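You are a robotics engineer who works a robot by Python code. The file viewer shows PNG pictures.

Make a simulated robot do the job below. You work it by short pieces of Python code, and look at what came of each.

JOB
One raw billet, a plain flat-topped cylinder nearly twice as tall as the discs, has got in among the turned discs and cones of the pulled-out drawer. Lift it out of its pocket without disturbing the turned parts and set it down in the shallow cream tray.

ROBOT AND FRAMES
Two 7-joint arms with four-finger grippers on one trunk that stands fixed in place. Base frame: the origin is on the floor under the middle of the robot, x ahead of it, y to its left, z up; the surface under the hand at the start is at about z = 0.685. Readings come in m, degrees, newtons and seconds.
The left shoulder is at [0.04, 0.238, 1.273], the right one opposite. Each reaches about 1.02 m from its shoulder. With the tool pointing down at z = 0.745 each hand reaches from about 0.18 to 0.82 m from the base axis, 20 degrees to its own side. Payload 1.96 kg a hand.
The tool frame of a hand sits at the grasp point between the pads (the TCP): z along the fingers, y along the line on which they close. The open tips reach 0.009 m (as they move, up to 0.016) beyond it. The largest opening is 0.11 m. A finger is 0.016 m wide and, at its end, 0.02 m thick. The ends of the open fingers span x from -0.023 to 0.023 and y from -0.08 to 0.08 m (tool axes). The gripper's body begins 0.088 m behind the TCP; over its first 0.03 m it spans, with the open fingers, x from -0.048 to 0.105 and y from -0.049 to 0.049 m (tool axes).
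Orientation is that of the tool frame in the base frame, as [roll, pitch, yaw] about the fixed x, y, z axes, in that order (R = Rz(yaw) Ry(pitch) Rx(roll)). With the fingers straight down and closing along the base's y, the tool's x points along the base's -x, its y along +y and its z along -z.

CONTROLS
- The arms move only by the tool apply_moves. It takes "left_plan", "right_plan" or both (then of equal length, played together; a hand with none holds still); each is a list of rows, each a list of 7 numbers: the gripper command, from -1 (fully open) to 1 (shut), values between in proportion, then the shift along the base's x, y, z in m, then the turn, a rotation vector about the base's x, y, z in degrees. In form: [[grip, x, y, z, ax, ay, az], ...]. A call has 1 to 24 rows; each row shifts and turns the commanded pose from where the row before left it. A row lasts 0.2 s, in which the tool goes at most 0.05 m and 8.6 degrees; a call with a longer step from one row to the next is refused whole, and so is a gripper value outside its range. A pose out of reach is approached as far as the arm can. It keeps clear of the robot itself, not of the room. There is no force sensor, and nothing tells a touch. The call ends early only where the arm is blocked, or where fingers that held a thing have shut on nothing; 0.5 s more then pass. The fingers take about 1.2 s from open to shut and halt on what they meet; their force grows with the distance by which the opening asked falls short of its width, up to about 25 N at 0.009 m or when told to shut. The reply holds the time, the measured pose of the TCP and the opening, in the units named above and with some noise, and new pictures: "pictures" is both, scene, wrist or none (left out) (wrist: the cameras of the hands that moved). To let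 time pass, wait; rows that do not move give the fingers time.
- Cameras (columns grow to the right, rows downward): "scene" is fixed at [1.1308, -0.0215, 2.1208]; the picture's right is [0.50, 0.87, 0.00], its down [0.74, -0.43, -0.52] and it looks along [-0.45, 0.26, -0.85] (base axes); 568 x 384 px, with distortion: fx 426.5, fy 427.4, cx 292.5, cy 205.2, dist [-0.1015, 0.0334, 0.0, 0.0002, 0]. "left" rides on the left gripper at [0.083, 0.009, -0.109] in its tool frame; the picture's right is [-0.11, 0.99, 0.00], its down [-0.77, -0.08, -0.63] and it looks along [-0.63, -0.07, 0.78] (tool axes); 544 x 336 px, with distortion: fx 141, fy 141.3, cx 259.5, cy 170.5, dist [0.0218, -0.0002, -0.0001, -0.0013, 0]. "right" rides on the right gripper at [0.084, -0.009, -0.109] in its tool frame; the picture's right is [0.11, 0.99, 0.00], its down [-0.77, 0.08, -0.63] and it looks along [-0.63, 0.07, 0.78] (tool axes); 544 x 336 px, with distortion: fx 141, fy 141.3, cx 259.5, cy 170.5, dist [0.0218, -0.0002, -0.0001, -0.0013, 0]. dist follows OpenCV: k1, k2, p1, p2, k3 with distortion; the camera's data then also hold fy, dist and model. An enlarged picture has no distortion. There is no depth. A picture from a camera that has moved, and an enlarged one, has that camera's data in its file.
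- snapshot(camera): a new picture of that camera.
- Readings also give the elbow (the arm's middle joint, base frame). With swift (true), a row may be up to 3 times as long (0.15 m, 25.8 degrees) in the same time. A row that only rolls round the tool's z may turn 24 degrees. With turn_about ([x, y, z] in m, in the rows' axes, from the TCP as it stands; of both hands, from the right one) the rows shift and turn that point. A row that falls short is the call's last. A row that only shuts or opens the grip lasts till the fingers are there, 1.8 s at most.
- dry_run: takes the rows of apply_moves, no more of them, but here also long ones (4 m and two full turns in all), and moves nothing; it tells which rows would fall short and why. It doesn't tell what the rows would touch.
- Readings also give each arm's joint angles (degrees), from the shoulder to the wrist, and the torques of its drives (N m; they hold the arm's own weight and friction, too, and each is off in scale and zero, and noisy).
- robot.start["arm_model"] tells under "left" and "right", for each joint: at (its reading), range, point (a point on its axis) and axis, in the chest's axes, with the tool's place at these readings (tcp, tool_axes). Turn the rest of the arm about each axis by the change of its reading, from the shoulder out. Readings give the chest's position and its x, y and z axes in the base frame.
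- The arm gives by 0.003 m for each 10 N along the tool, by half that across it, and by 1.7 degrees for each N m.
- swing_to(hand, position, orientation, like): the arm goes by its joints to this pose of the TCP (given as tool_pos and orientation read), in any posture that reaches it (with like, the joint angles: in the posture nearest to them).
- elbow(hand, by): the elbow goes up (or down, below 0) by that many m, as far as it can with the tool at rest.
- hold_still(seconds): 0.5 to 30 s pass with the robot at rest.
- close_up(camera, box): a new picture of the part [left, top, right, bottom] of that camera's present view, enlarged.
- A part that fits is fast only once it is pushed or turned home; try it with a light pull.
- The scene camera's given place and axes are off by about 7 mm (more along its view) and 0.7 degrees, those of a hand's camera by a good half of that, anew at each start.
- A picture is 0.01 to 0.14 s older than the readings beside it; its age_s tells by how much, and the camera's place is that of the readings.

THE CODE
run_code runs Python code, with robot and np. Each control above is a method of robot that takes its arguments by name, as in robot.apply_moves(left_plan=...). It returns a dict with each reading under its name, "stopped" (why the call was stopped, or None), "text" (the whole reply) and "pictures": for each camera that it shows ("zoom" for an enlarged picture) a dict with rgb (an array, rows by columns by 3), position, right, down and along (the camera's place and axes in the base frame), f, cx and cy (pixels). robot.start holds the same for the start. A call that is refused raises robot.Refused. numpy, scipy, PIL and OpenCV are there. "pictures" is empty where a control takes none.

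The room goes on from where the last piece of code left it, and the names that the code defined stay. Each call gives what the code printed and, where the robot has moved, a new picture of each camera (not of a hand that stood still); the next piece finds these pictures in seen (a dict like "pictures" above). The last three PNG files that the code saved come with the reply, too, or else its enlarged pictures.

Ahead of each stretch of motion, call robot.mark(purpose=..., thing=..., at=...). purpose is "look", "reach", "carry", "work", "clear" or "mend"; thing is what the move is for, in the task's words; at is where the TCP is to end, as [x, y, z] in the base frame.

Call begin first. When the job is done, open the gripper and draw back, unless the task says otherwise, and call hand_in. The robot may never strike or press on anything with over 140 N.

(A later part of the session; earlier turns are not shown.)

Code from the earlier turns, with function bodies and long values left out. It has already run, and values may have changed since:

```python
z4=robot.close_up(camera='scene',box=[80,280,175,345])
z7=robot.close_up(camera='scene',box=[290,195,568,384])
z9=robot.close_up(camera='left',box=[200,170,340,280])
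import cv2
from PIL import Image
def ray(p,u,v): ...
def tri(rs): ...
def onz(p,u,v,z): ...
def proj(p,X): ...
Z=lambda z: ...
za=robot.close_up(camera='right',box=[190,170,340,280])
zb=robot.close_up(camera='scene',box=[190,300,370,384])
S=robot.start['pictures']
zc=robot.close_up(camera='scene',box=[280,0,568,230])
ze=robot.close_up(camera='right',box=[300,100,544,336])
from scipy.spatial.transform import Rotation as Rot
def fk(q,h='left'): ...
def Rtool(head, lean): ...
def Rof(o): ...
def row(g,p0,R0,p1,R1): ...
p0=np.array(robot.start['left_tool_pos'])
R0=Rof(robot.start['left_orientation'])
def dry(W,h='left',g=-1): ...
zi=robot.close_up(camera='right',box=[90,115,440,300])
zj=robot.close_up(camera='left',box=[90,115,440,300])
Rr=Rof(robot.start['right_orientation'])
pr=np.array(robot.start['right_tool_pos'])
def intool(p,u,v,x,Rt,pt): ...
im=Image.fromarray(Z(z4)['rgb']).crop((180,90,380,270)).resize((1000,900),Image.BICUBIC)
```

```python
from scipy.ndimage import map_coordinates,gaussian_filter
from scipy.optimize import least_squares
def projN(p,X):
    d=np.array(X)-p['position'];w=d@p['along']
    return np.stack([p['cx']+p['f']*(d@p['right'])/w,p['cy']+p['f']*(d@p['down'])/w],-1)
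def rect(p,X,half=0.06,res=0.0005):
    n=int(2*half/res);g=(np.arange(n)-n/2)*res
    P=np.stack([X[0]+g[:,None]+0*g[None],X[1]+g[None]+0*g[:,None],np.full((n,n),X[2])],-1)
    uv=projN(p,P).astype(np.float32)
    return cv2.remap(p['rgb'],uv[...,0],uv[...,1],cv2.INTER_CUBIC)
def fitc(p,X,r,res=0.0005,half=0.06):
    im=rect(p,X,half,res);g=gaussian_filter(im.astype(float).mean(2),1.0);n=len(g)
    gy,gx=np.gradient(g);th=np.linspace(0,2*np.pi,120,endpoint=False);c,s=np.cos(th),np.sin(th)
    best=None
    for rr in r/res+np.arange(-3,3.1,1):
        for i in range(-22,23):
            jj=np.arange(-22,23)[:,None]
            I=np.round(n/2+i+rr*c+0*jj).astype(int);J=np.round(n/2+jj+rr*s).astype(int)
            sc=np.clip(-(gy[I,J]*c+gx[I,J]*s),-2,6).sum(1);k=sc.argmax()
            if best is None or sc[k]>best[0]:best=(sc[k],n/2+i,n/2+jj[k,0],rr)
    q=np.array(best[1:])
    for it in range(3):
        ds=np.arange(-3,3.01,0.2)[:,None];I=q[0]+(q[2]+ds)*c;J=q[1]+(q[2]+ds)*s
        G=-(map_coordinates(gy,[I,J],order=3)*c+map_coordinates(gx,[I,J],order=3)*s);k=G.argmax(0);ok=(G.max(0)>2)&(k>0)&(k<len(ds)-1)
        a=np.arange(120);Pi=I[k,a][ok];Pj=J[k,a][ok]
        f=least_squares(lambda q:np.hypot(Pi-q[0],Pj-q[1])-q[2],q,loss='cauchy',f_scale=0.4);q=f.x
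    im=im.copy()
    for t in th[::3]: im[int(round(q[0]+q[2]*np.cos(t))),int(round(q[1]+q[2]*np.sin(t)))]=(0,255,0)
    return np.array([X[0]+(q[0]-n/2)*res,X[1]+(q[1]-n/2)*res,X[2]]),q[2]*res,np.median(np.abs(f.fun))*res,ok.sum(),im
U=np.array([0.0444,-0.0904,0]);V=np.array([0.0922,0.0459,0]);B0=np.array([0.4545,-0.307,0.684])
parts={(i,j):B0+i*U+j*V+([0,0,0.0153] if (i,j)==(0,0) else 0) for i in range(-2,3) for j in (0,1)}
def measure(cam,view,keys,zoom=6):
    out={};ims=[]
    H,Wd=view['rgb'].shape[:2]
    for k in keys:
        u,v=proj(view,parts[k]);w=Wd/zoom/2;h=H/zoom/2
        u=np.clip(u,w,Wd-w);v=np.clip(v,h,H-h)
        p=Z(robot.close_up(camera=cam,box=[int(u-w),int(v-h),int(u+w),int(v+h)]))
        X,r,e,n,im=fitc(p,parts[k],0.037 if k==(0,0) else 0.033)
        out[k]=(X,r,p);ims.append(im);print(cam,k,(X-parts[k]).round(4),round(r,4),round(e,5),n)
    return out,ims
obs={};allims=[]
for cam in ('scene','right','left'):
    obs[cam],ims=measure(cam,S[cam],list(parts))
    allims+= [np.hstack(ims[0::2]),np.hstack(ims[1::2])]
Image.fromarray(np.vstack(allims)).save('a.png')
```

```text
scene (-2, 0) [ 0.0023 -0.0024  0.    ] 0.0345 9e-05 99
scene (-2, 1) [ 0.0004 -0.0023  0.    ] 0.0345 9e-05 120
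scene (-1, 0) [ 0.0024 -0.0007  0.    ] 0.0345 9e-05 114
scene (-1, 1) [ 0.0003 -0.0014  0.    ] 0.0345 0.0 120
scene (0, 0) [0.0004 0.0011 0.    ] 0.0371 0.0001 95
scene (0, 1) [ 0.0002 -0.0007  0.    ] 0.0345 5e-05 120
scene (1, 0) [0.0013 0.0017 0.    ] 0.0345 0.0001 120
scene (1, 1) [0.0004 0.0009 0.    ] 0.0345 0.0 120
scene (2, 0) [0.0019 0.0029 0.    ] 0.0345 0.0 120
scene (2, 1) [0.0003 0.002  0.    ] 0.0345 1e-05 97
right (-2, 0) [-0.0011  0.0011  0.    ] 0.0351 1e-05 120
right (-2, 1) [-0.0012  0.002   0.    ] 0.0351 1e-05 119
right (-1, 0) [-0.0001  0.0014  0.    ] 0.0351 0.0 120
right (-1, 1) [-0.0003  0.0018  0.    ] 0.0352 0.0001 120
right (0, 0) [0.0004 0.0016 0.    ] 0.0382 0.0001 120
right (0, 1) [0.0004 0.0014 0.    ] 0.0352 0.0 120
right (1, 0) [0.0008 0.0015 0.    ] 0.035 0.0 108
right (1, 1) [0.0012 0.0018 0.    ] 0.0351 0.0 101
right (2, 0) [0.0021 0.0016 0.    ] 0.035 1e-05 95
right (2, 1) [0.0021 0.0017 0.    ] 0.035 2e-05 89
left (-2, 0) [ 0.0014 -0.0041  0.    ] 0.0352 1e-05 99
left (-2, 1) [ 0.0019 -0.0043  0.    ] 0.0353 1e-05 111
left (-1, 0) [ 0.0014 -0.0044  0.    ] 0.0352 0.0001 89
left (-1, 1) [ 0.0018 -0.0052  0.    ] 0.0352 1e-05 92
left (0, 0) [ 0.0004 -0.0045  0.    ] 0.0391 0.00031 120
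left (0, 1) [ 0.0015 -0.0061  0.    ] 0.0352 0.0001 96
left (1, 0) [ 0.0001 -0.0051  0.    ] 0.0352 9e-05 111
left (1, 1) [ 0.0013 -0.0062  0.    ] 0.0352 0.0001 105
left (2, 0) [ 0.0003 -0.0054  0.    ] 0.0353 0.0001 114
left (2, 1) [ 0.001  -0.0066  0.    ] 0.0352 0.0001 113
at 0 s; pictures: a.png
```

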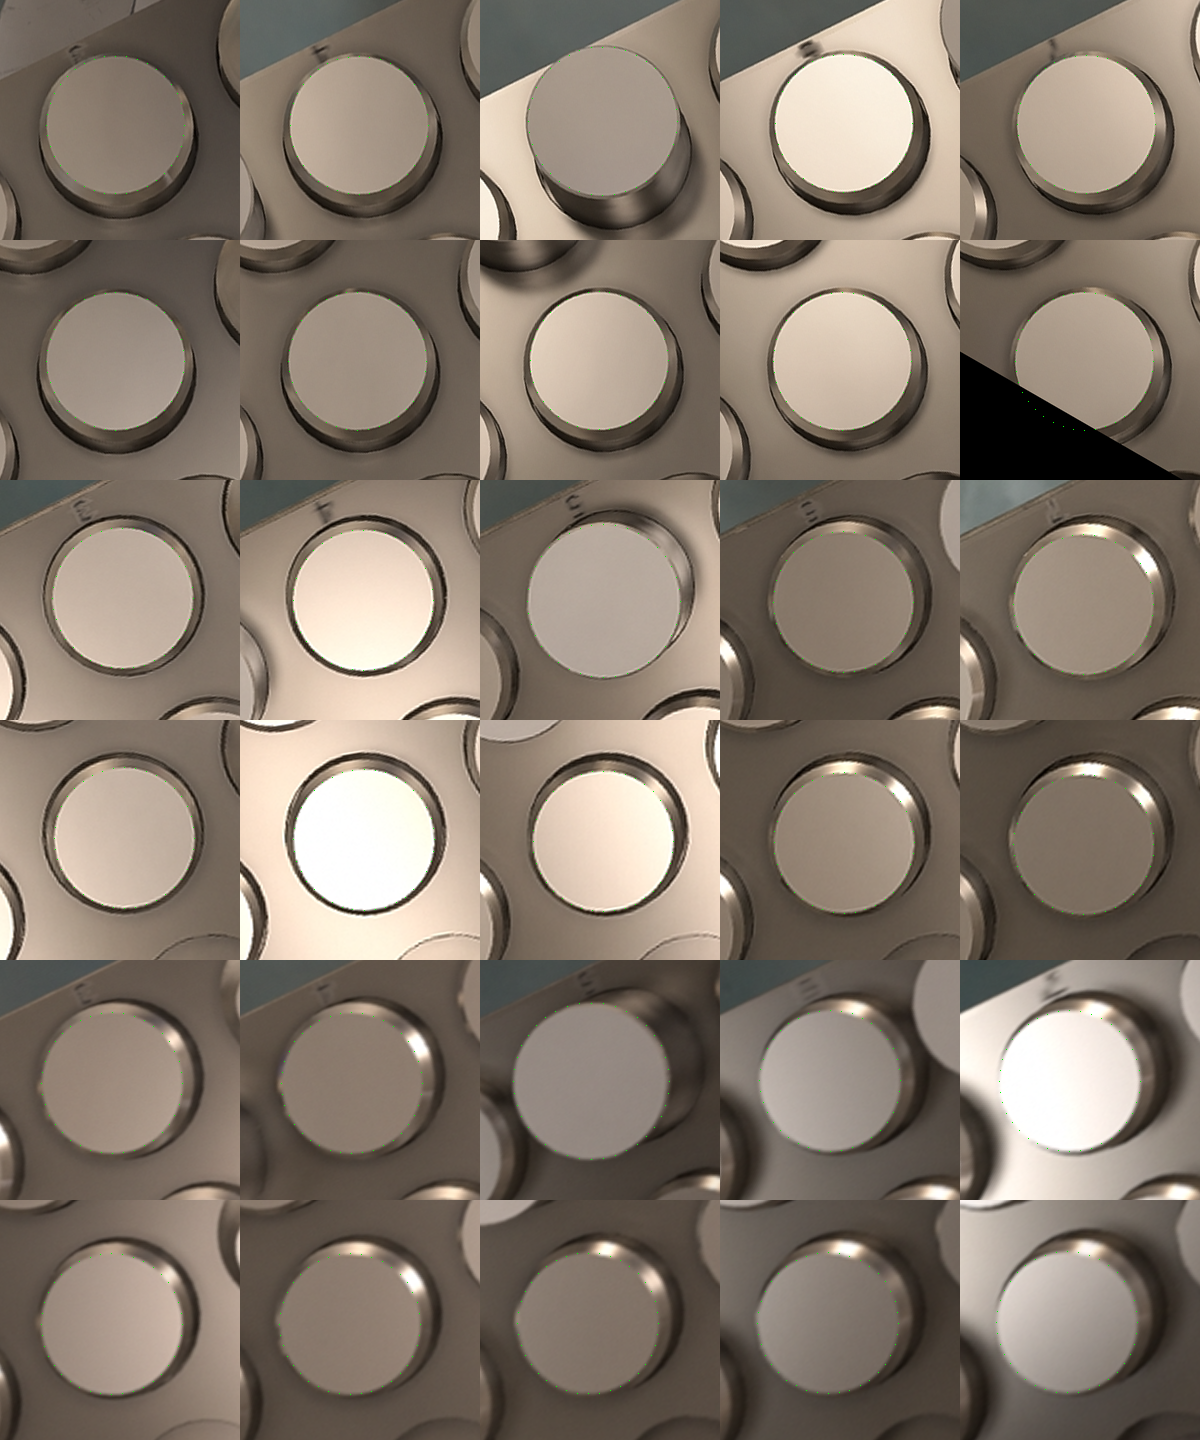

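```python
from math import comb
def bez(P,t):
    P=np.array(P,float);n=len(P)-1
    return sum(comb(n,i)*np.outer((1-t)**(n-i)*t**i,P[i]) for i in range(n+1))
def ease(n,a=3,b=4):
    w=np.minimum(1,np.minimum((np.arange(n)+1)/(a+1),(n-np.arange(n))/(b+1)))
    return np.r_[0,np.cumsum(w)]/w.sum()
def curve(P,s):
    t=np.linspace(0,1,500);X=bez(P,t);L=np.r_[0,np.cumsum(np.linalg.norm(np.diff(X,axis=0),axis=1))]
    return bez(P,np.interp(s*L[-1],L,t))
def rows(g,W): return [row(g,*W[i],*W[i+1]) for i in range(len(W)-1)]
def lim(pl):
    a=np.array(pl);return np.linalg.norm(a[:,1:4],axis=1).max(),np.linalg.norm(a[:,4:],axis=1).max()
HG=71.3;LEAN=-20;RG=Rtool(HG,LEAN)
hover=np.array([0.456,-0.303,0.775])
s=ease(22);X=curve([p0,[0.45,0.10,1.02],[0.465,-0.27,0.93],hover],s)
rv=(RG*R0.inv()).as_rotvec()
W=[(X[i],Rot.from_rotvec(rv*min(1,s[i]/0.9))*R0) for i in range(len(s))]
pl=rows(-1,W);print(lim(pl))
d=dry(W+[([0.455,-0.308,0.688],RG)]);print(d)
if d.startswith('every'):
    robot.mark(purpose='reach',thing='raw billet',at=list(hover))
    r=robot.apply_moves(left_plan=pl);print(r['text'])
```

```text
(np.float64(0.044596232064913324), np.float64(4.206968549112986))
every row is in reach
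clock: 4.8
left_tool_pos: [0.4554, -0.3041, 0.7761]
left_orientation: [179.8, -20.0, -108.8]
left_finger_gap: 0.1101
left_joint angles: [57.3, -14.1, -90.0, 63.7, -133.6, 78.4, -54.1]
left_joint torques: [25.06, -9.94, 9.48, 5.7, 0.04, -0.28, -0.09]
left_elbow: [0.3952, 0.0972, 1.0461]
right_tool_pos: [0.3505, -0.1012, 1.4502]
right_orientation: [179.9, -0.1, -176.6]
right_finger_gap: 0.1097
right_joint angles: [133.8, 28.9, -78.0, 106.5, -92.2, 135.3, -144.7]
right_joint torques: [19.24, -1.18, 9.83, -5.44, -0.2, -0.21, -0.02]
right_elbow: [0.3268, -0.4258, 1.5575]
left joints allow a turn about the tool's z of: [130.0, -120.0]
chest position: [-0.0005, -0.0007, 1.2737]
chest axes: [[1.0, 0.0, 0.0], [0.0, 1.0, 0.0], [0.0, 0.0, 1.0]]
at 5 s; pictures: scene, left
```

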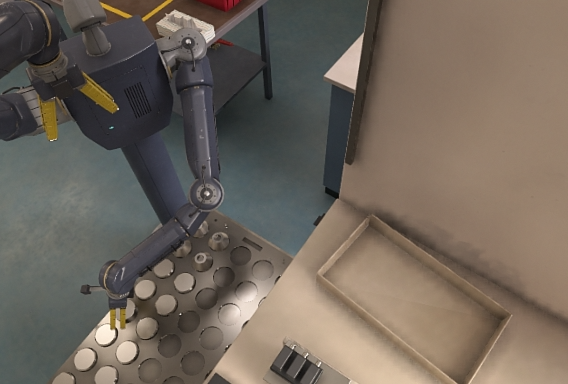

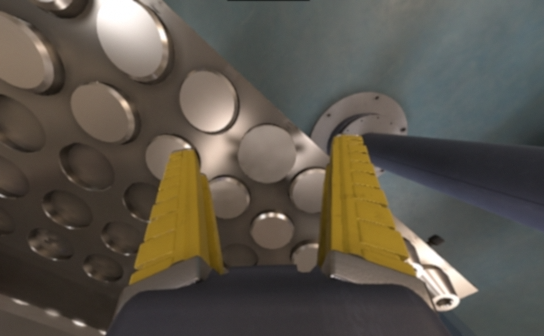

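```python
r1=r;V1=seen['left']
print({a:b for a,b in V1.items() if a!='rgb'})
obs['left1'],ims=measure('left',V1,[(0,0),(1,0),(2,0),(1,1),(-2,1)],zoom=3)
Image.fromarray(np.hstack(ims)).save('a.png')
zk=robot.close_up(camera='left',box=[150,70,390,250])
Image.fromarray(Z(zk)['rgb']).resize((1088,666),Image.BICUBIC).save('b.png')
zl=robot.close_up(camera='scene',box=[70,275,165,345])
Image.fromarray(Z(zl)['rgb']).resize((1136,766),Image.BICUBIC).save('c.png')
```

```text
{'position': array([ 0.4346, -0.3406,  0.9053]), 'right': array([-0.9085,  0.4166, -0.032 ]), 'down': array([0.384 , 0.8625, 0.3295]), 'along': array([ 0.1649,  0.2871, -0.9436]), 'f': 141.0, 'cx': 259.5, 'cy': 170.5, 'fy': 141.3, 'dist': array([ 0.0218, -0.0002, -0.0001, -0.0013,  0.    ]), 'model': 'radial', 'age_s': 0.037}
left (0, 0) [-0.0037  0.0124  0.    ] 0.0436 0.00018 111
left (1, 0) [0.0007 0.0013 0.    ] 0.0386 1e-05 108
left (2, 0) [-0.0017 -0.0041  0.    ] 0.0376 0.00025 45
left (1, 1) [0.0024 0.0008 0.    ] 0.0357 0.00025 49
left (-2, 1) [-0.0024  0.0122  0.    ] 0.0344 0.00045 36
at 5 s; pictures: a.png, b.png, c.png
```

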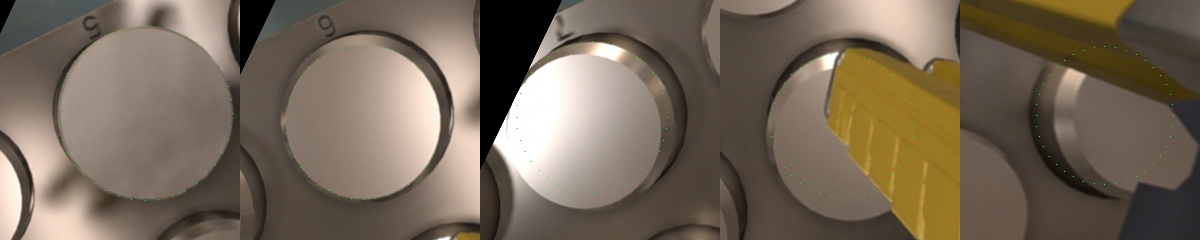

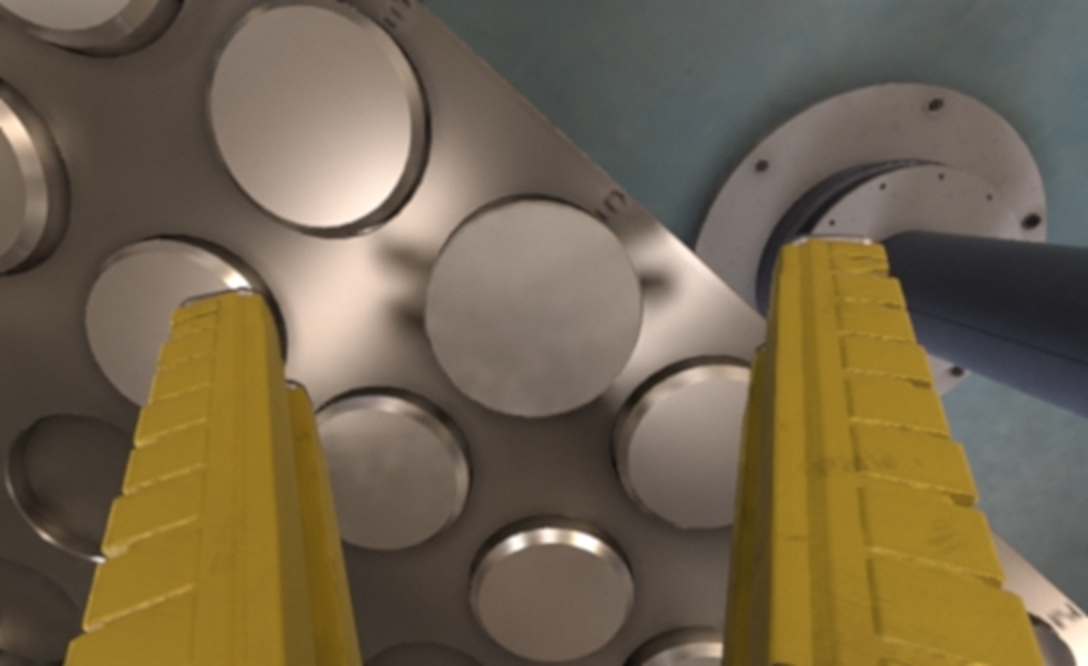

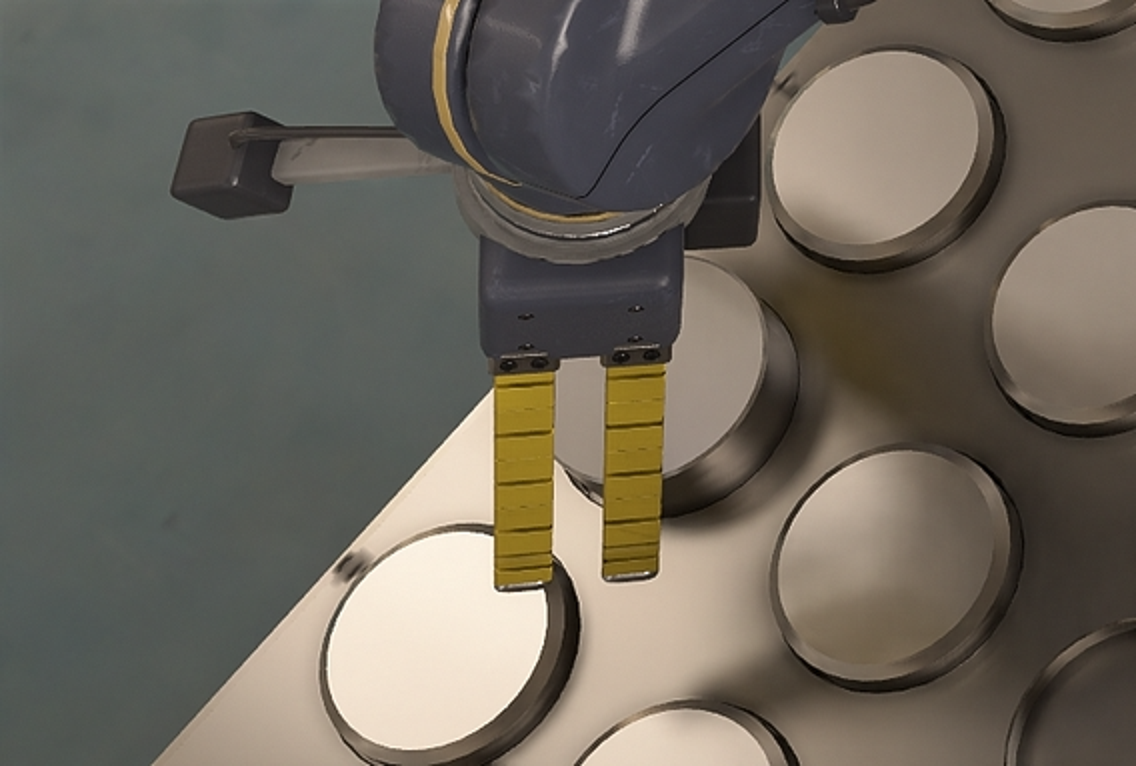

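```python
def fitc2(p,X,r,res=0.0005,half=0.06,rr_span=6,arc=None):
    im=rect(p,X,half,res);f=im.astype(float);g=gaussian_filter(f.mean(2),1.2);n=len(g)
    bad=((f[...,2]<0.5*f[...,0])&(f[...,0]>70)&(f[...,2]<50))|(f.sum(2)==0)|(f[...,2]>f[...,0]+3)
    bad=cv2.dilate(bad.astype(np.uint8),np.ones((9,9)))>0
    gy,gx=np.gradient(g);gy[bad]=0;gx[bad]=0
    th=np.linspace(0,2*np.pi,120,endpoint=False);c,s=np.cos(th),np.sin(th);best=None
    for rr in r/res+np.arange(-rr_span,rr_span+.1,1):
        for i in range(-22,23):
            jj=np.arange(-22,23)[:,None]
            I=np.round(n/2+i+rr*c+0*jj).astype(int);J=np.round(n/2+jj+rr*s).astype(int)
            sc=np.clip(-(gy[I,J]*c+gx[I,J]*s),-1,3).sum(1);k=sc.argmax()
            if best is None or sc[k]>best[0]:best=(sc[k],n/2+i,n/2+jj[k,0],rr)
    q=np.array(best[1:])
    for it in range(3):
        ds=np.arange(-3,3.01,0.05)[:,None];I=q[0]+(q[2]+ds)*c;J=q[1]+(q[2]+ds)*s
        G=-(map_coordinates(gy,[I,J],order=3)*c+map_coordinates(gx,[I,J],order=3)*s);k=G.argmax(0);ok=(G.max(0)>1.5)&(k>0)&(k<len(ds)-1)
        a=np.arange(120);Pi=I[k,a][ok];Pj=J[k,a][ok]
        f=least_squares(lambda q:np.hypot(Pi-q[0],Pj-q[1])-q[2],q,loss='cauchy',f_scale=0.4);q=f.x
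    im=cv2.resize(im,None,fx=2,fy=2,interpolation=cv2.INTER_CUBIC)
    for t in th[::2]: cv2.circle(im,(int(round(2*(q[1]+q[2]*np.sin(t))+.5)),int(round(2*(q[0]+q[2]*np.cos(t))+.5))),1,(0,255,0),-1)
    return np.array([X[0]+(q[0]-n/2)*res,X[1]+(q[1]-n/2)*res,X[2]]),q[2]*res,np.median(np.abs(f.fun))*res,ok.sum(),im
parts2={k:v+np.array([-0.005,0.007,0.025]) for k,v in parts.items()}
def measure2(cam,view,keys,zoom=3):
    out={};ims=[];H,Wd=view['rgb'].shape[:2]
    for k in keys:
        u,v=proj(view,parts2[k]);w=Wd/zoom/2;h=H/zoom/2
        u=np.clip(u,w,Wd-w);v=np.clip(v,h,H-h)
        p=Z(robot.close_up(camera=cam,box=[int(u-w),int(v-h),int(u+w),int(v+h)]))
        X,r,e,n,im=fitc2(p,parts2[k],0.038 if k==(0,0) else 0.0345)
        out[k]=(X,r,p);ims.append(im);print(cam,k,X.round(4),round(r,4),round(e,5),n,p['position'])
    return out,ims
obs['left1'],ims=measure2('left',V1,[(0,0),(1,0),(2,0),(2,1),(1,1),(0,1),(-1,1),(-1,0)])
Image.fromarray(np.vstack([np.hstack(ims[:4]),np.hstack(ims[4:])])).save('a.png')
def ba(obs,verbose=True):
    keys=list(parts);cams=['scene','right','left']
    def res(x):
        out=[];ce=x[:18].reshape(3,6);zd,zb_,rd=x[18:21];xy=x[21:41].reshape(-1,2);ve=x[41:].reshape(-1,6)
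        out+=list((ce[0]/[.005,.005,.01,.008,.008,.008]))+list((ce[1:]/[.003,.003,.005,.005,.005,.005]).ravel())+list((ve/[.0005,.0005,.0005,.001,.001,.001]).ravel())
        for vi,(name,o) in enumerate(obs.items()):
            e=ce[cams.index(name.rstrip('0123456789'))]+ve[vi]
            for k,(X,r,p) in o.items():
                Rc=np.stack([p['right'],p['down'],p['along']],1);d=Rc.T@(X-p['position'])
                C=p['position']+Rc@e[:3];dw=Rc@Rot.from_rotvec(e[3:]).apply(d)
                z=zb_ if k==(0,0) else zd;t=(z-C[2])/dw[2];P=C+t*dw
                out+=list((P[:2]-xy[keys.index(k)])/0.0004)
                if k!=(0,0): out.append((r*t-rd)/0.0004)
        return np.array(out)
    x0=np.r_[np.zeros(18),0.705,0.72,0.0345,np.array([parts2[k][:2] for k in keys]).ravel(),np.zeros(6*len(obs))]
    f=least_squares(res,x0,loss='soft_l1',f_scale=2,x_scale=0.001);x=f.x;sd=np.sqrt(np.diag(np.linalg.inv(f.jac.T@f.jac)))
    print('cam err',x[:18].reshape(3,6).round(4));print('zd,zb,rd',x[18:21].round(4),sd[18:21].round(4),'cost',f.cost)
    xy=dict(zip(keys,x[21:41].reshape(-1,2)));print({k:v.round(4).tolist() for k,v in xy.items()},sd[29:31])
    return x,xy
xb,xy=ba(obs)
```

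```text
left (0, 0) [ 0.4486 -0.2999  0.7243] 0.0383 0.00011 98 [ 0.4346 -0.3406  0.9053]
left (1, 0) [ 0.49   -0.3886  0.709 ] 0.0366 0.00017 96 [ 0.4346 -0.3406  0.9053]
left (2, 0) [ 0.5359 -0.4785  0.709 ] 0.0342 5e-05 93 [ 0.4346 -0.3406  0.9053]
left (2, 1) [ 0.6228 -0.4328  0.709 ] 0.0376 0.00015 108 [ 0.4346 -0.3406  0.9053]
left (1, 1) [ 0.5801 -0.3455  0.709 ] 0.0376 0.0001 59 [ 0.4346 -0.3406  0.9053]
left (0, 1) [ 0.5378 -0.2591  0.709 ] 0.0375 8e-05 75 [ 0.4346 -0.3406  0.9053]
left (-1, 1) [ 0.4955 -0.1715  0.709 ] 0.0376 0.0001 112 [ 0.4346 -0.3406  0.9053]
left (-1, 0) [ 0.4072 -0.2153  0.709 ] 0.0373 0.00011 67 [ 0.4346 -0.3406  0.9053]
cam err [[ 0.0001 -0.0018 -0.0006  0.0049 -0.0018  0.0066]
 [ 0.0001  0.0009  0.0015 -0.0018 -0.0049  0.0043]
 [-0.0034  0.0003 -0.0001 -0.0016  0.0017 -0.0041]]
zd,zb,rd [0.7071 0.7239 0.0344] [0.0031 0.0031 0.0001] cost 111.45428959633914
{(-2, 0): [0.3654, -0.1257], (-2, 1): [0.4553, -0.0808], (-1, 0): [0.4092, -0.2139], (-1, 1): [0.4989, -0.1695], (0, 0): [0.4516, -0.3009], (0, 1): [0.5422, -0.2582], (1, 0): [0.495, -0.3902], (1, 1): [0.5856, -0.346], (2, 0): [0.5394, -0.4789], (2, 1): [0.6291, -0.4344]} [0.00155159 0.00182892]
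at 5 s; pictures: a.png
```

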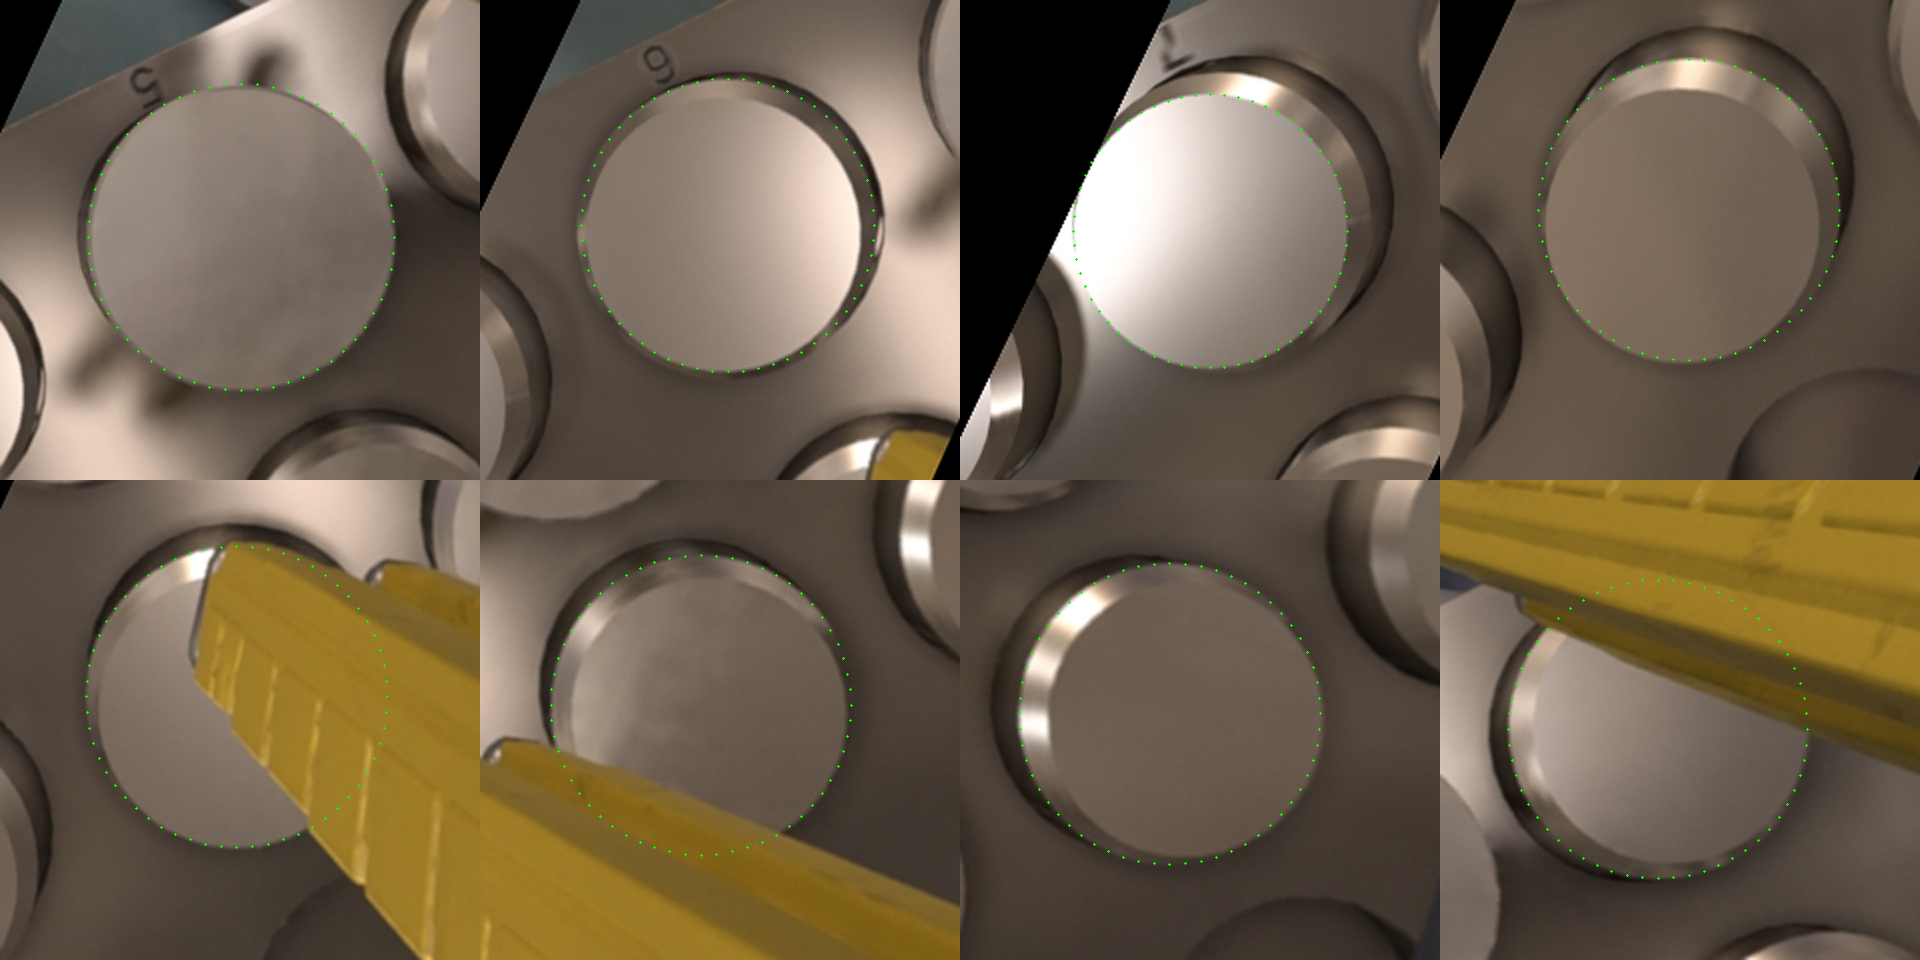

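```python
Rl=Rof(r1['left_orientation']);pl1=np.array(r1['left_tool_pos'])
# refit inner circles only
ims=[]
for k,(X,r_,p) in list(obs['left1'].items()):
    if k==(0,0): continue
    X,r_,e,n,im=fitc2(p,parts2[k],0.0342,rr_span=0);print(k,X.round(4),round(r_,4),round(e,5),n);ims.append(im)
    if k in [(1,0),(2,0)]: obs['left1'][k]=(X,r_,p)
    else:
        Xo=obs['left1'][k][0];C=p['position'];P=C+(Xo-C)*(C[2]-(Xo[2]-0.0035))/(C[2]-Xo[2]);P[2]=Xo[2]
        obs['left1'][k]=(P,0.0342,p);print('   from outer',P.round(4))
xb,xy=ba(obs)
# fingers in left camera (b.png coordinates /2)
for n,uv in dict(Ltip_in=(262,292),Ltip_out=(180,304),Rtip_in=(787,240),Rtip_out=(877,239)).items():
    print(n,intool(Z(zk),uv[0]/2,uv[1]/2,0.023,Rl,pl1))
for n,uv in dict(Lbase=(333,488),Rbase=(755,471),Lo=(100,592),Ro=(1030,555)).items():
    print('left',n,intool(Z(zj),uv[0]/2,uv[1]/2,0.023,R0,p0))
for n,uv in dict(Lbase=(325,477),Rbase=(757,496),Lo=(30,572),Ro=(1003,600),Ltip_in=(300,103),Ltip_out=(215,103),Rtip_in=(752,149),Rtip_out=(828,160)).items():
    print('right',n,intool(Z(zi),uv[0]/2,uv[1]/2,0.023,Rr,pr))
def corr(p,e):
    Rc=np.stack([p['right'],p['down'],p['along']],1);q=dict(p);q['position']=p['position']+Rc@e[:3]
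    M=Rc@Rot.from_rotvec(e[3:]).as_matrix();q['right'],q['down'],q['along']=M.T;return q
ce=xb[:18].reshape(3,6)
pc=corr(Z(zl),ce[0])
for x in (0.023,0.007,-0.007,-0.023):
    print(x,2*proj(pc,pl1+Rl.apply([x,-0.08,0.003])),2*proj(pc,pl1+Rl.apply([x,-0.049,-0.09])))
# plate height from the pocket outline of the billet in the scene zoom
pc=corr(Z(z4),ce[0])
pts=np.array([(735,205),(800,270),(838,350),(848,420),(830,530),(770,645),(680,730),(580,782),(470,804),(370,798),(290,760),(230,695)])/5+[180,90]
for z in (0.685,0.69,0.695,0.70):
    P=np.array([onz(pc,u,v,z) for u,v in pts]);f=least_squares(lambda q:np.hypot(P[:,0]-q[0],P[:,1]-q[1])-q[2],[.45,-.3,.04]);print(z,f.x.round(4))
```

```text
(1, 0) [ 0.4923 -0.3898  0.709 ] 0.0343 3e-05 107
(2, 0) [ 0.5359 -0.4785  0.709 ] 0.0342 5e-05 93
(2, 1) [ 0.6267 -0.4346  0.709 ] 0.0342 5e-05 90
   from outer [ 0.6261 -0.4345  0.709 ]
(1, 1) [ 0.5834 -0.3457  0.709 ] 0.0344 5e-05 55
   from outer [ 0.5827 -0.3456  0.709 ]
(0, 1) [ 0.5348 -0.258   0.709 ] 0.0346 0.00035 56
   from outer [ 0.5396 -0.2576  0.709 ]
(-1, 1) [ 0.497  -0.1676  0.709 ] 0.0344 5e-05 79
   from outer [ 0.4966 -0.1685  0.709 ]
(-1, 0) [ 0.4072 -0.2153  0.709 ] 0.0373 0.0001 67
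   from outer [ 0.4067 -0.2131  0.709 ]
cam err [[-0.0001 -0.0017  0.0003  0.0056 -0.0022  0.0054]
 [ 0.0004  0.0005  0.0012 -0.0029 -0.0043  0.0029]
 [-0.0031  0.001   0.0008 -0.      0.0014 -0.0059]]
zd,zb,rd [0.7092 0.7255 0.0341] [0.0031 0.0031 0.0001] cost 6.352187500057037
{(-2, 0): [0.3657, -0.1256], (-2, 1): [0.4553, -0.0806], (-1, 0): [0.4094, -0.2134], (-1, 1): [0.4989, -0.1689], (0, 0): [0.4518, -0.3005], (0, 1): [0.5423, -0.2574], (1, 0): [0.4956, -0.3895], (1, 1): [0.5859, -0.3451], (2, 0): [0.5397, -0.4776], (2, 1): [0.6295, -0.4334]} [0.00148978 0.00178689]
Ltip_in [ 0.023  -0.0578  0.0051]
Ltip_out [ 0.023  -0.0778  0.0031]
Rtip_in [0.023  0.0674 0.0057]
Rtip_out [0.023  0.0854 0.0021]
left Lbase [ 0.023  -0.0241 -0.0855]
left Rbase [ 0.023   0.0301 -0.0858]
left Lo [ 0.023  -0.0492 -0.0958]
left Ro [ 0.023   0.0543 -0.0951]
right Lbase [ 0.023  -0.0271 -0.0876]
right Rbase [ 0.023   0.0264 -0.0876]
right Lo [ 0.023  -0.0522 -0.0973]
right Ro [ 0.023   0.0516 -0.0974]
right Ltip_in [ 0.023  -0.0651  0.0061]
right Ltip_out [ 0.023  -0.0851  0.0014]
right Rtip_in [0.023  0.0636 0.0052]
right Rtip_out [0.023  0.0858 0.0031]
0.023 [495.48114043 593.3787161 ] [496.89379992 385.68477528]
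0.007 [552.95513983 588.32803599] [556.85222993 381.41191502]
-0.007 [602.81290586 583.9466526 ] [608.84574733 377.70666399]
-0.023 [659.30598738 578.98217325] [667.73698958 373.50985549]
0.685 [ 0.4481 -0.3034  0.0399]
0.69 [ 0.4504 -0.3024  0.0398]
0.695 [ 0.4528 -0.3014  0.0397]
0.7 [ 0.4552 -0.3004  0.0395]
at 5 s; pictures: none, as the robot has not moved
```

```python
G=np.array([0.4522,-0.3006,0.7185])
cur=(pl1+hover)/2
s=ease(5,1,3);X=curve([cur,[G[0],G[1],0.75],G],s)
W=[(x,RG) for x in X]
robot.mark(purpose='reach',thing='raw billet',at=list(G))
r2=robot.apply_moves(left_plan=rows(-1,W));print(r2['text'])
zk2=robot.close_up(camera='left',box=[150,70,390,250])
Image.fromarray(Z(zk2)['rgb']).resize((1088,666),Image.BICUBIC).save('b.png')
zl2=robot.close_up(camera='scene',box=[80,280,175,345])
Image.fromarray(Z(zl2)['rgb']).resize((1136,766),Image.BICUBIC).save('c.png')
zm2=robot.close_up(camera='right',box=[175,65,265,121])
Image.fromarray(Z(zm2)['rgb']).resize((1088,666),Image.BICUBIC).save('a.png')
X_,r_,e,n,im=fitc2(corr(Z(zk2),ce[2]),np.array([0.4518,-0.3005,0.7255]),0.038);print(X_,r_,e,n)
X_,r_,e,n,im=fitc2(corr(Z(zk),ce[2]),np.array([0.4518,-0.3005,0.7255]),0.038);print(X_,r_,e,n)
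```

```text
clock: 6.2
left_tool_pos: [0.4518, -0.3016, 0.7193]
left_orientation: [179.9, -20.0, -108.8]
left_finger_gap: 0.1101
left_joint angles: [52.9, -15.4, -91.3, 56.8, -133.3, 73.1, -57.1]
left_joint torques: [24.27, -11.1, 8.21, 5.45, 0.06, -0.24, -0.13]
left_elbow: [0.3743, 0.088, 1.0204]
right_tool_pos: [0.3505, -0.1012, 1.4503]
right_orientation: [179.9, -0.1, -176.6]
right_finger_gap: 0.1097
right_joint angles: [133.8, 28.9, -78.0, 106.5, -92.2, 135.3, -144.7]
right_joint torques: [19.33, -1.69, 9.95, -5.57, -0.24, -0.19, -0.02]
right_elbow: [0.3268, -0.4258, 1.5575]
left joints allow a turn about the tool's z of: [120.0, -90.0]
chest position: [-0.0005, -0.0007, 1.2737]
chest axes: [[1.0, 0.0, 0.0], [0.0, 1.0, 0.0], [0.0, 0.0, 1.0]]
[ 0.45156417 -0.30058519  0.7255    ] 0.03805062157003075 0.00025556205336929594 114
[ 0.45174017 -0.30065565  0.7255    ] 0.03792130020091235 0.00014524790616830786 99
at 6 s; pictures: scene, left, b.png, c.png, a.png
```

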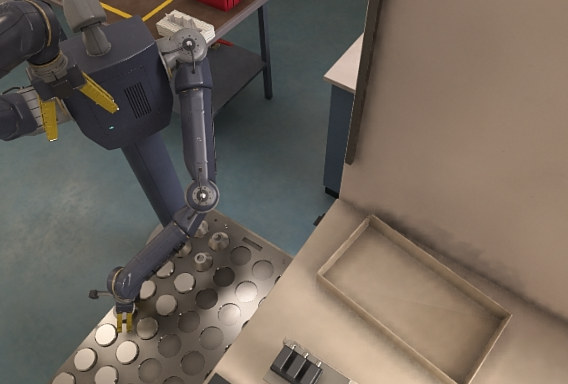

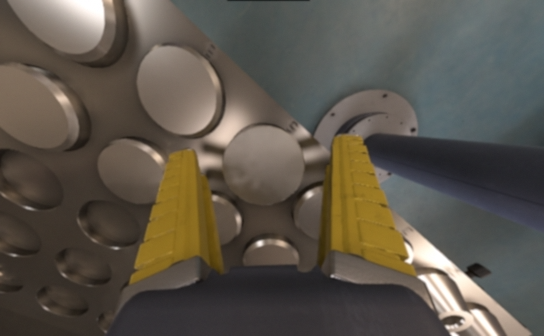

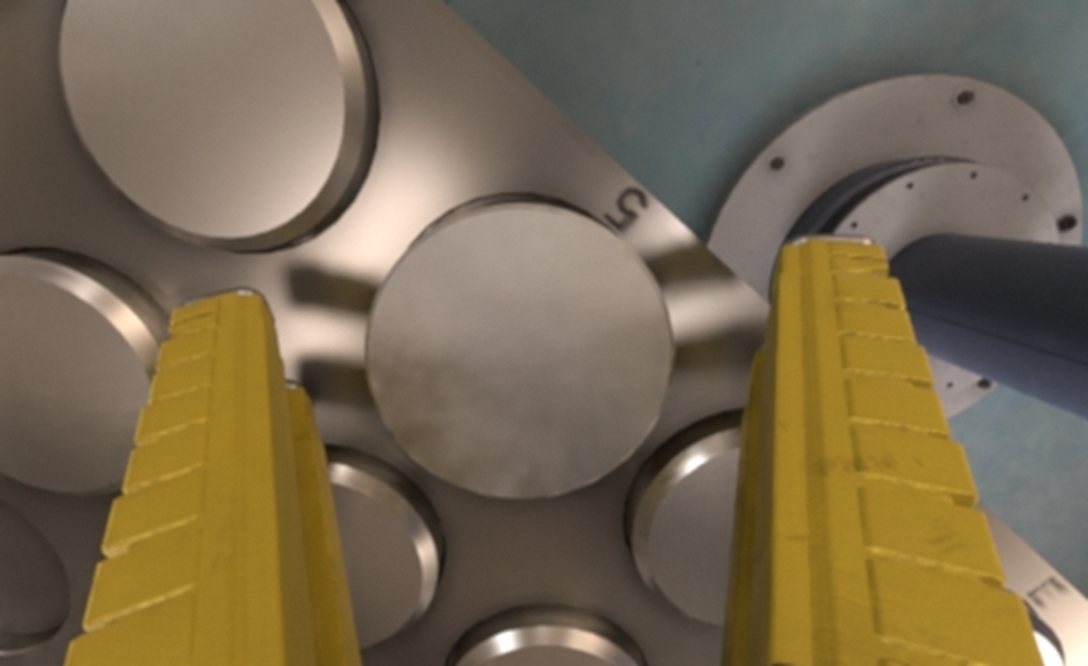

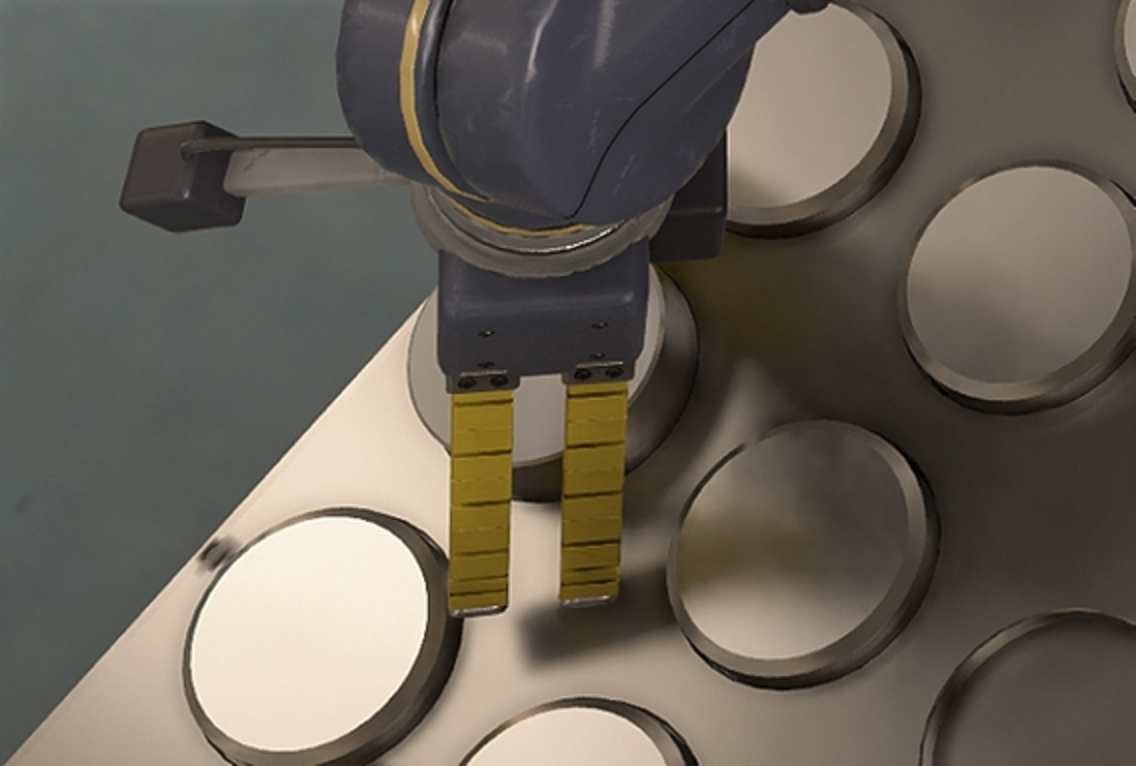

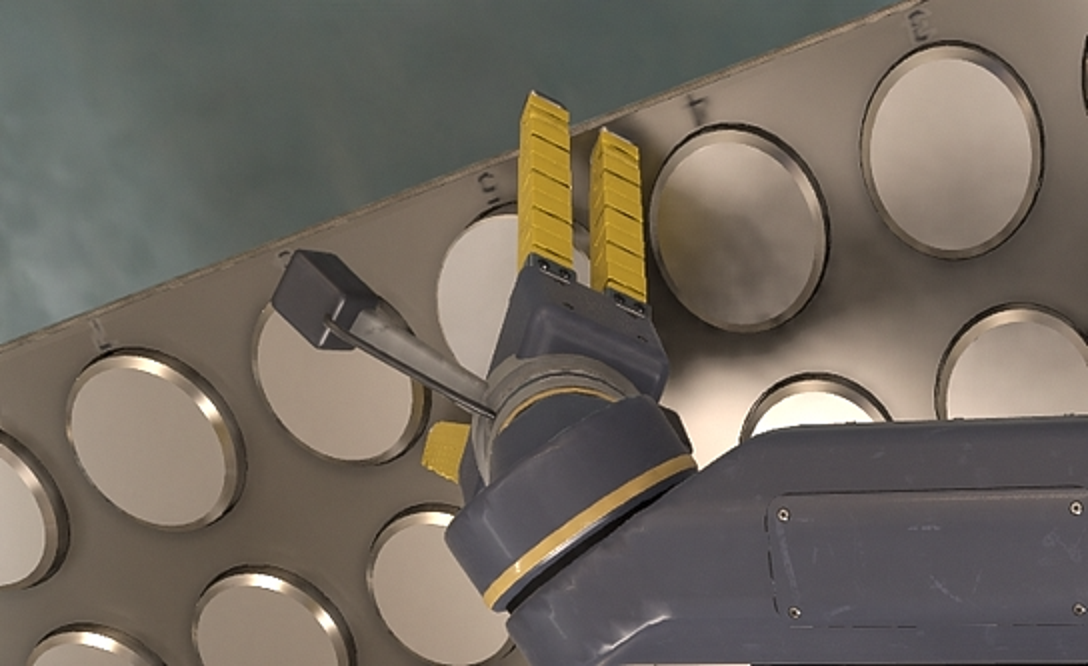

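```python
r3=robot.apply_moves(left_plan=[[1,0,0,0,0,0,0]]);print(r3['text'])
def look3():
    a=robot.close_up(camera='left',box=[150,70,390,250])
    Image.fromarray(Z(a)['rgb']).resize((1088,666),Image.BICUBIC).save('b.png')
    return a
zk3=look3()
zl3=robot.close_up(camera='scene',box=[80,280,175,345])
Image.fromarray(Z(zl3)['rgb']).resize((1136,766),Image.BICUBIC).save('c.png')
X_,r_,e,n,im=fitc2(corr(Z(zk3),ce[2]),np.array([0.4518,-0.3005,0.7255]),0.038);print(X_,r_,e,n)
# tray again with the corrected cameras
s7=corr(Z(z7),ce[0]);l9=corr(Z(z9),ce[2])
print('tray a',tri([ray(s7,54,152),ray(l9,281,172)]),'d',tri([ray(s7,352,390),ray(l9,340,275)]))
print('bench corner',tri([ray(s7,92,8),ray(l9,426,52)]))
print('plate corner',tri([ray(corr(Z(zb),ce[0]),84,288),ray(corr(Z(za),ce[1]),212,121)]))
print('post top',tri([ray(corr(Z(zb),ce[0]),303,171),ray(corr(Z(za),ce[1]),306,265)]))
print('strip',tri([ray(corr(Z(zc),ce[0]),157,277),ray(corr(Z(ze),ce[1]),339,186)]))
```

```text
clock: 7.8
left_tool_pos: [0.4528, -0.3008, 0.7188]
left_orientation: [179.9, -20.0, -108.8]
left_finger_gap: 0.0708
left_joint angles: [53.0, -15.4, -91.3, 56.8, -133.2, 73.1, -57.1]
left_joint torques: [23.2, -11.52, 7.53, 4.77, 0.1, -0.09, -0.17]
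left_elbow: [0.3704, 0.0902, 1.0217]
right_tool_pos: [0.3504, -0.1012, 1.4503]
right_orientation: [179.9, -0.1, -176.6]
right_finger_gap: 0.1097
right_joint angles: [133.8, 28.9, -78.0, 106.5, -92.2, 135.3, -144.7]
right_joint torques: [19.76, -1.77, 9.75, -5.48, -0.18, -0.2, -0.04]
right_elbow: [0.3268, -0.4258, 1.5575]
left joints allow a turn about the tool's z of: [120.0, -90.0]
chest position: [-0.0006, -0.0006, 1.2737]
chest axes: [[1.0, 0.0, 0.0001], [0.0, 1.0, -0.0001], [-0.0001, 0.0001, 1.0]]
[ 0.4515065  -0.29979643  0.7255    ] 0.03848447985078033 0.0001250169935823351 86
tray a (array([0.8161, 0.2245, 1.1703]), [0.0006, 0.0006]) d (array([1.2049, 0.3519, 1.1735]), [0.0012, 0.0012])
bench corner (array([0.6342, 0.4072, 1.1126]), [0.0023, 0.0023])
plate corner (array([ 0.89  , -0.086 ,  1.1201]), [0.0003, 0.0003])
post top (array([0.9417, 0.0701, 1.3132]), [0.001, 0.001])
strip (array([0.6647, 0.4073, 1.3057]), [0.0005, 0.0005])
at 8 s; pictures: scene, left, b.png, c.png
```

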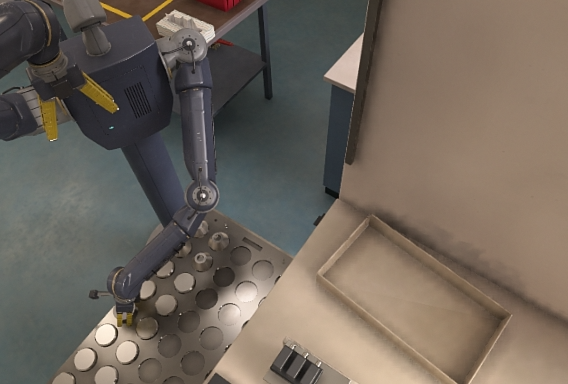

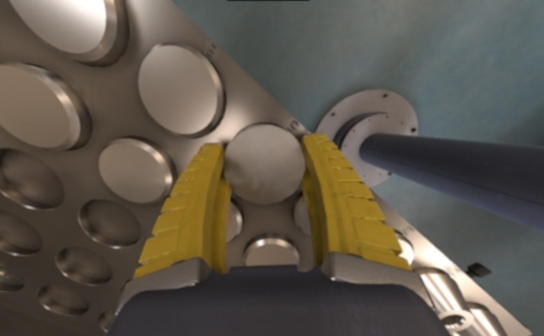

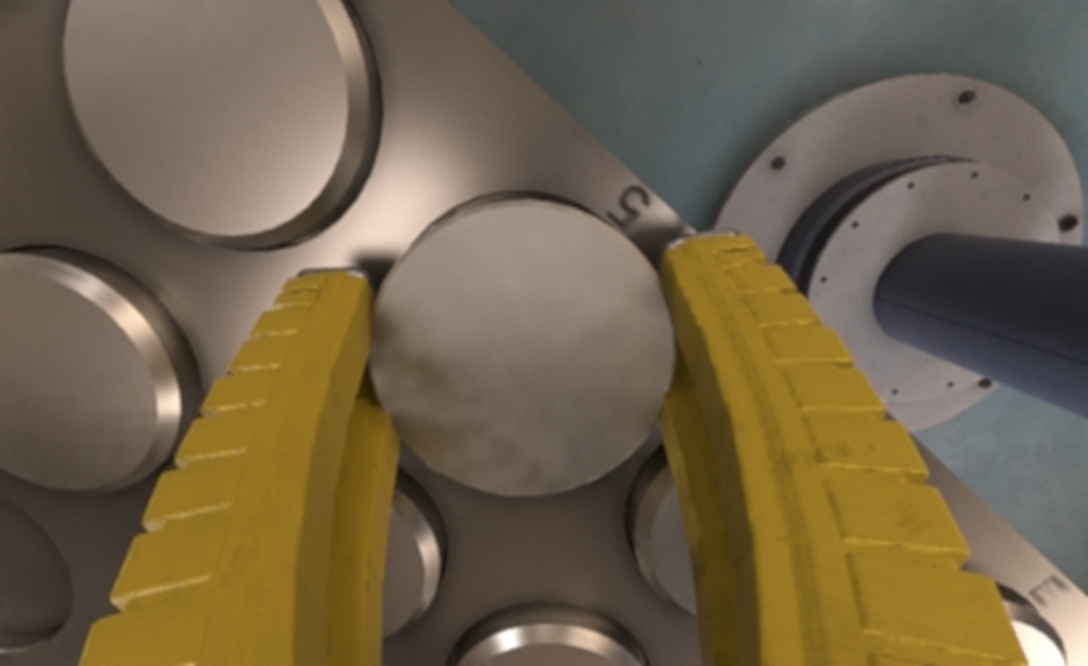

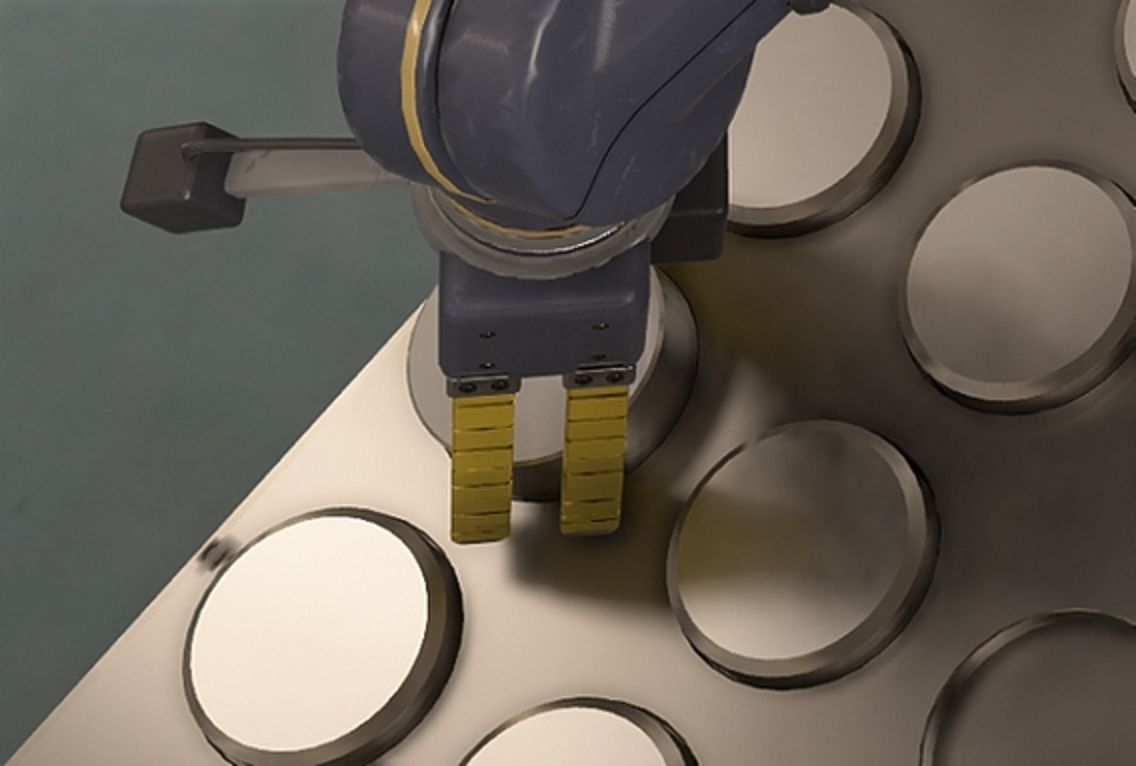

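```python
robot.mark(purpose='carry',thing='raw billet',at=[0.4525,-0.3007,0.7785])
r4=robot.apply_moves(left_plan=[[1,0,0,dz,0,0,0] for dz in (0.004,0.008,0.012,0.015,0.014,0.007)]);print(r4['text'])
zk4=look3()
zl4=robot.close_up(camera='scene',box=[70,275,165,345])
Image.fromarray(Z(zl4)['rgb']).resize((1136,766),Image.BICUBIC).save('c.png')
p4=np.array(r4['left_tool_pos'])
X_,r_,e,n,im=fitc2(corr(Z(zk4),ce[2]),p4+[0,0,0.0067],0.038);print(X_-p4,r_,e,n)
```

```text
clock: 9.5
left_tool_pos: [0.4515, -0.3, 0.7781]
left_orientation: [180.0, -19.9, -108.8]
left_finger_gap: 0.0703
left_joint angles: [57.2, -13.3, -89.9, 66.1, -134.8, 79.1, -52.8]
left_joint torques: [27.04, -10.66, 10.95, 6.65, 0.34, -0.45, -0.07]
left_elbow: [0.3976, 0.1041, 1.0447]
right_tool_pos: [0.3507, -0.1014, 1.4502]
right_orientation: [179.9, -0.1, -176.6]
right_finger_gap: 0.1097
right_joint angles: [133.8, 28.9, -78.0, 106.5, -92.2, 135.3, -144.7]
right_joint torques: [20.18, -2.46, 9.62, -5.56, -0.25, -0.15, -0.05]
right_elbow: [0.3268, -0.4258, 1.5575]
left joints allow a turn about the tool's z of: [130.0, -130.0]
chest position: [-0.0004, -0.0008, 1.2737]
chest axes: [[1.0, 0.0, -0.0001], [0.0, 1.0, 0.0001], [0.0001, -0.0001, 1.0]]
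[-0.00284535 -0.0006517   0.0067    ] 0.03814515667811443 0.0002028854845092525 63
at 9 s; pictures: scene, left, b.png, c.png
```

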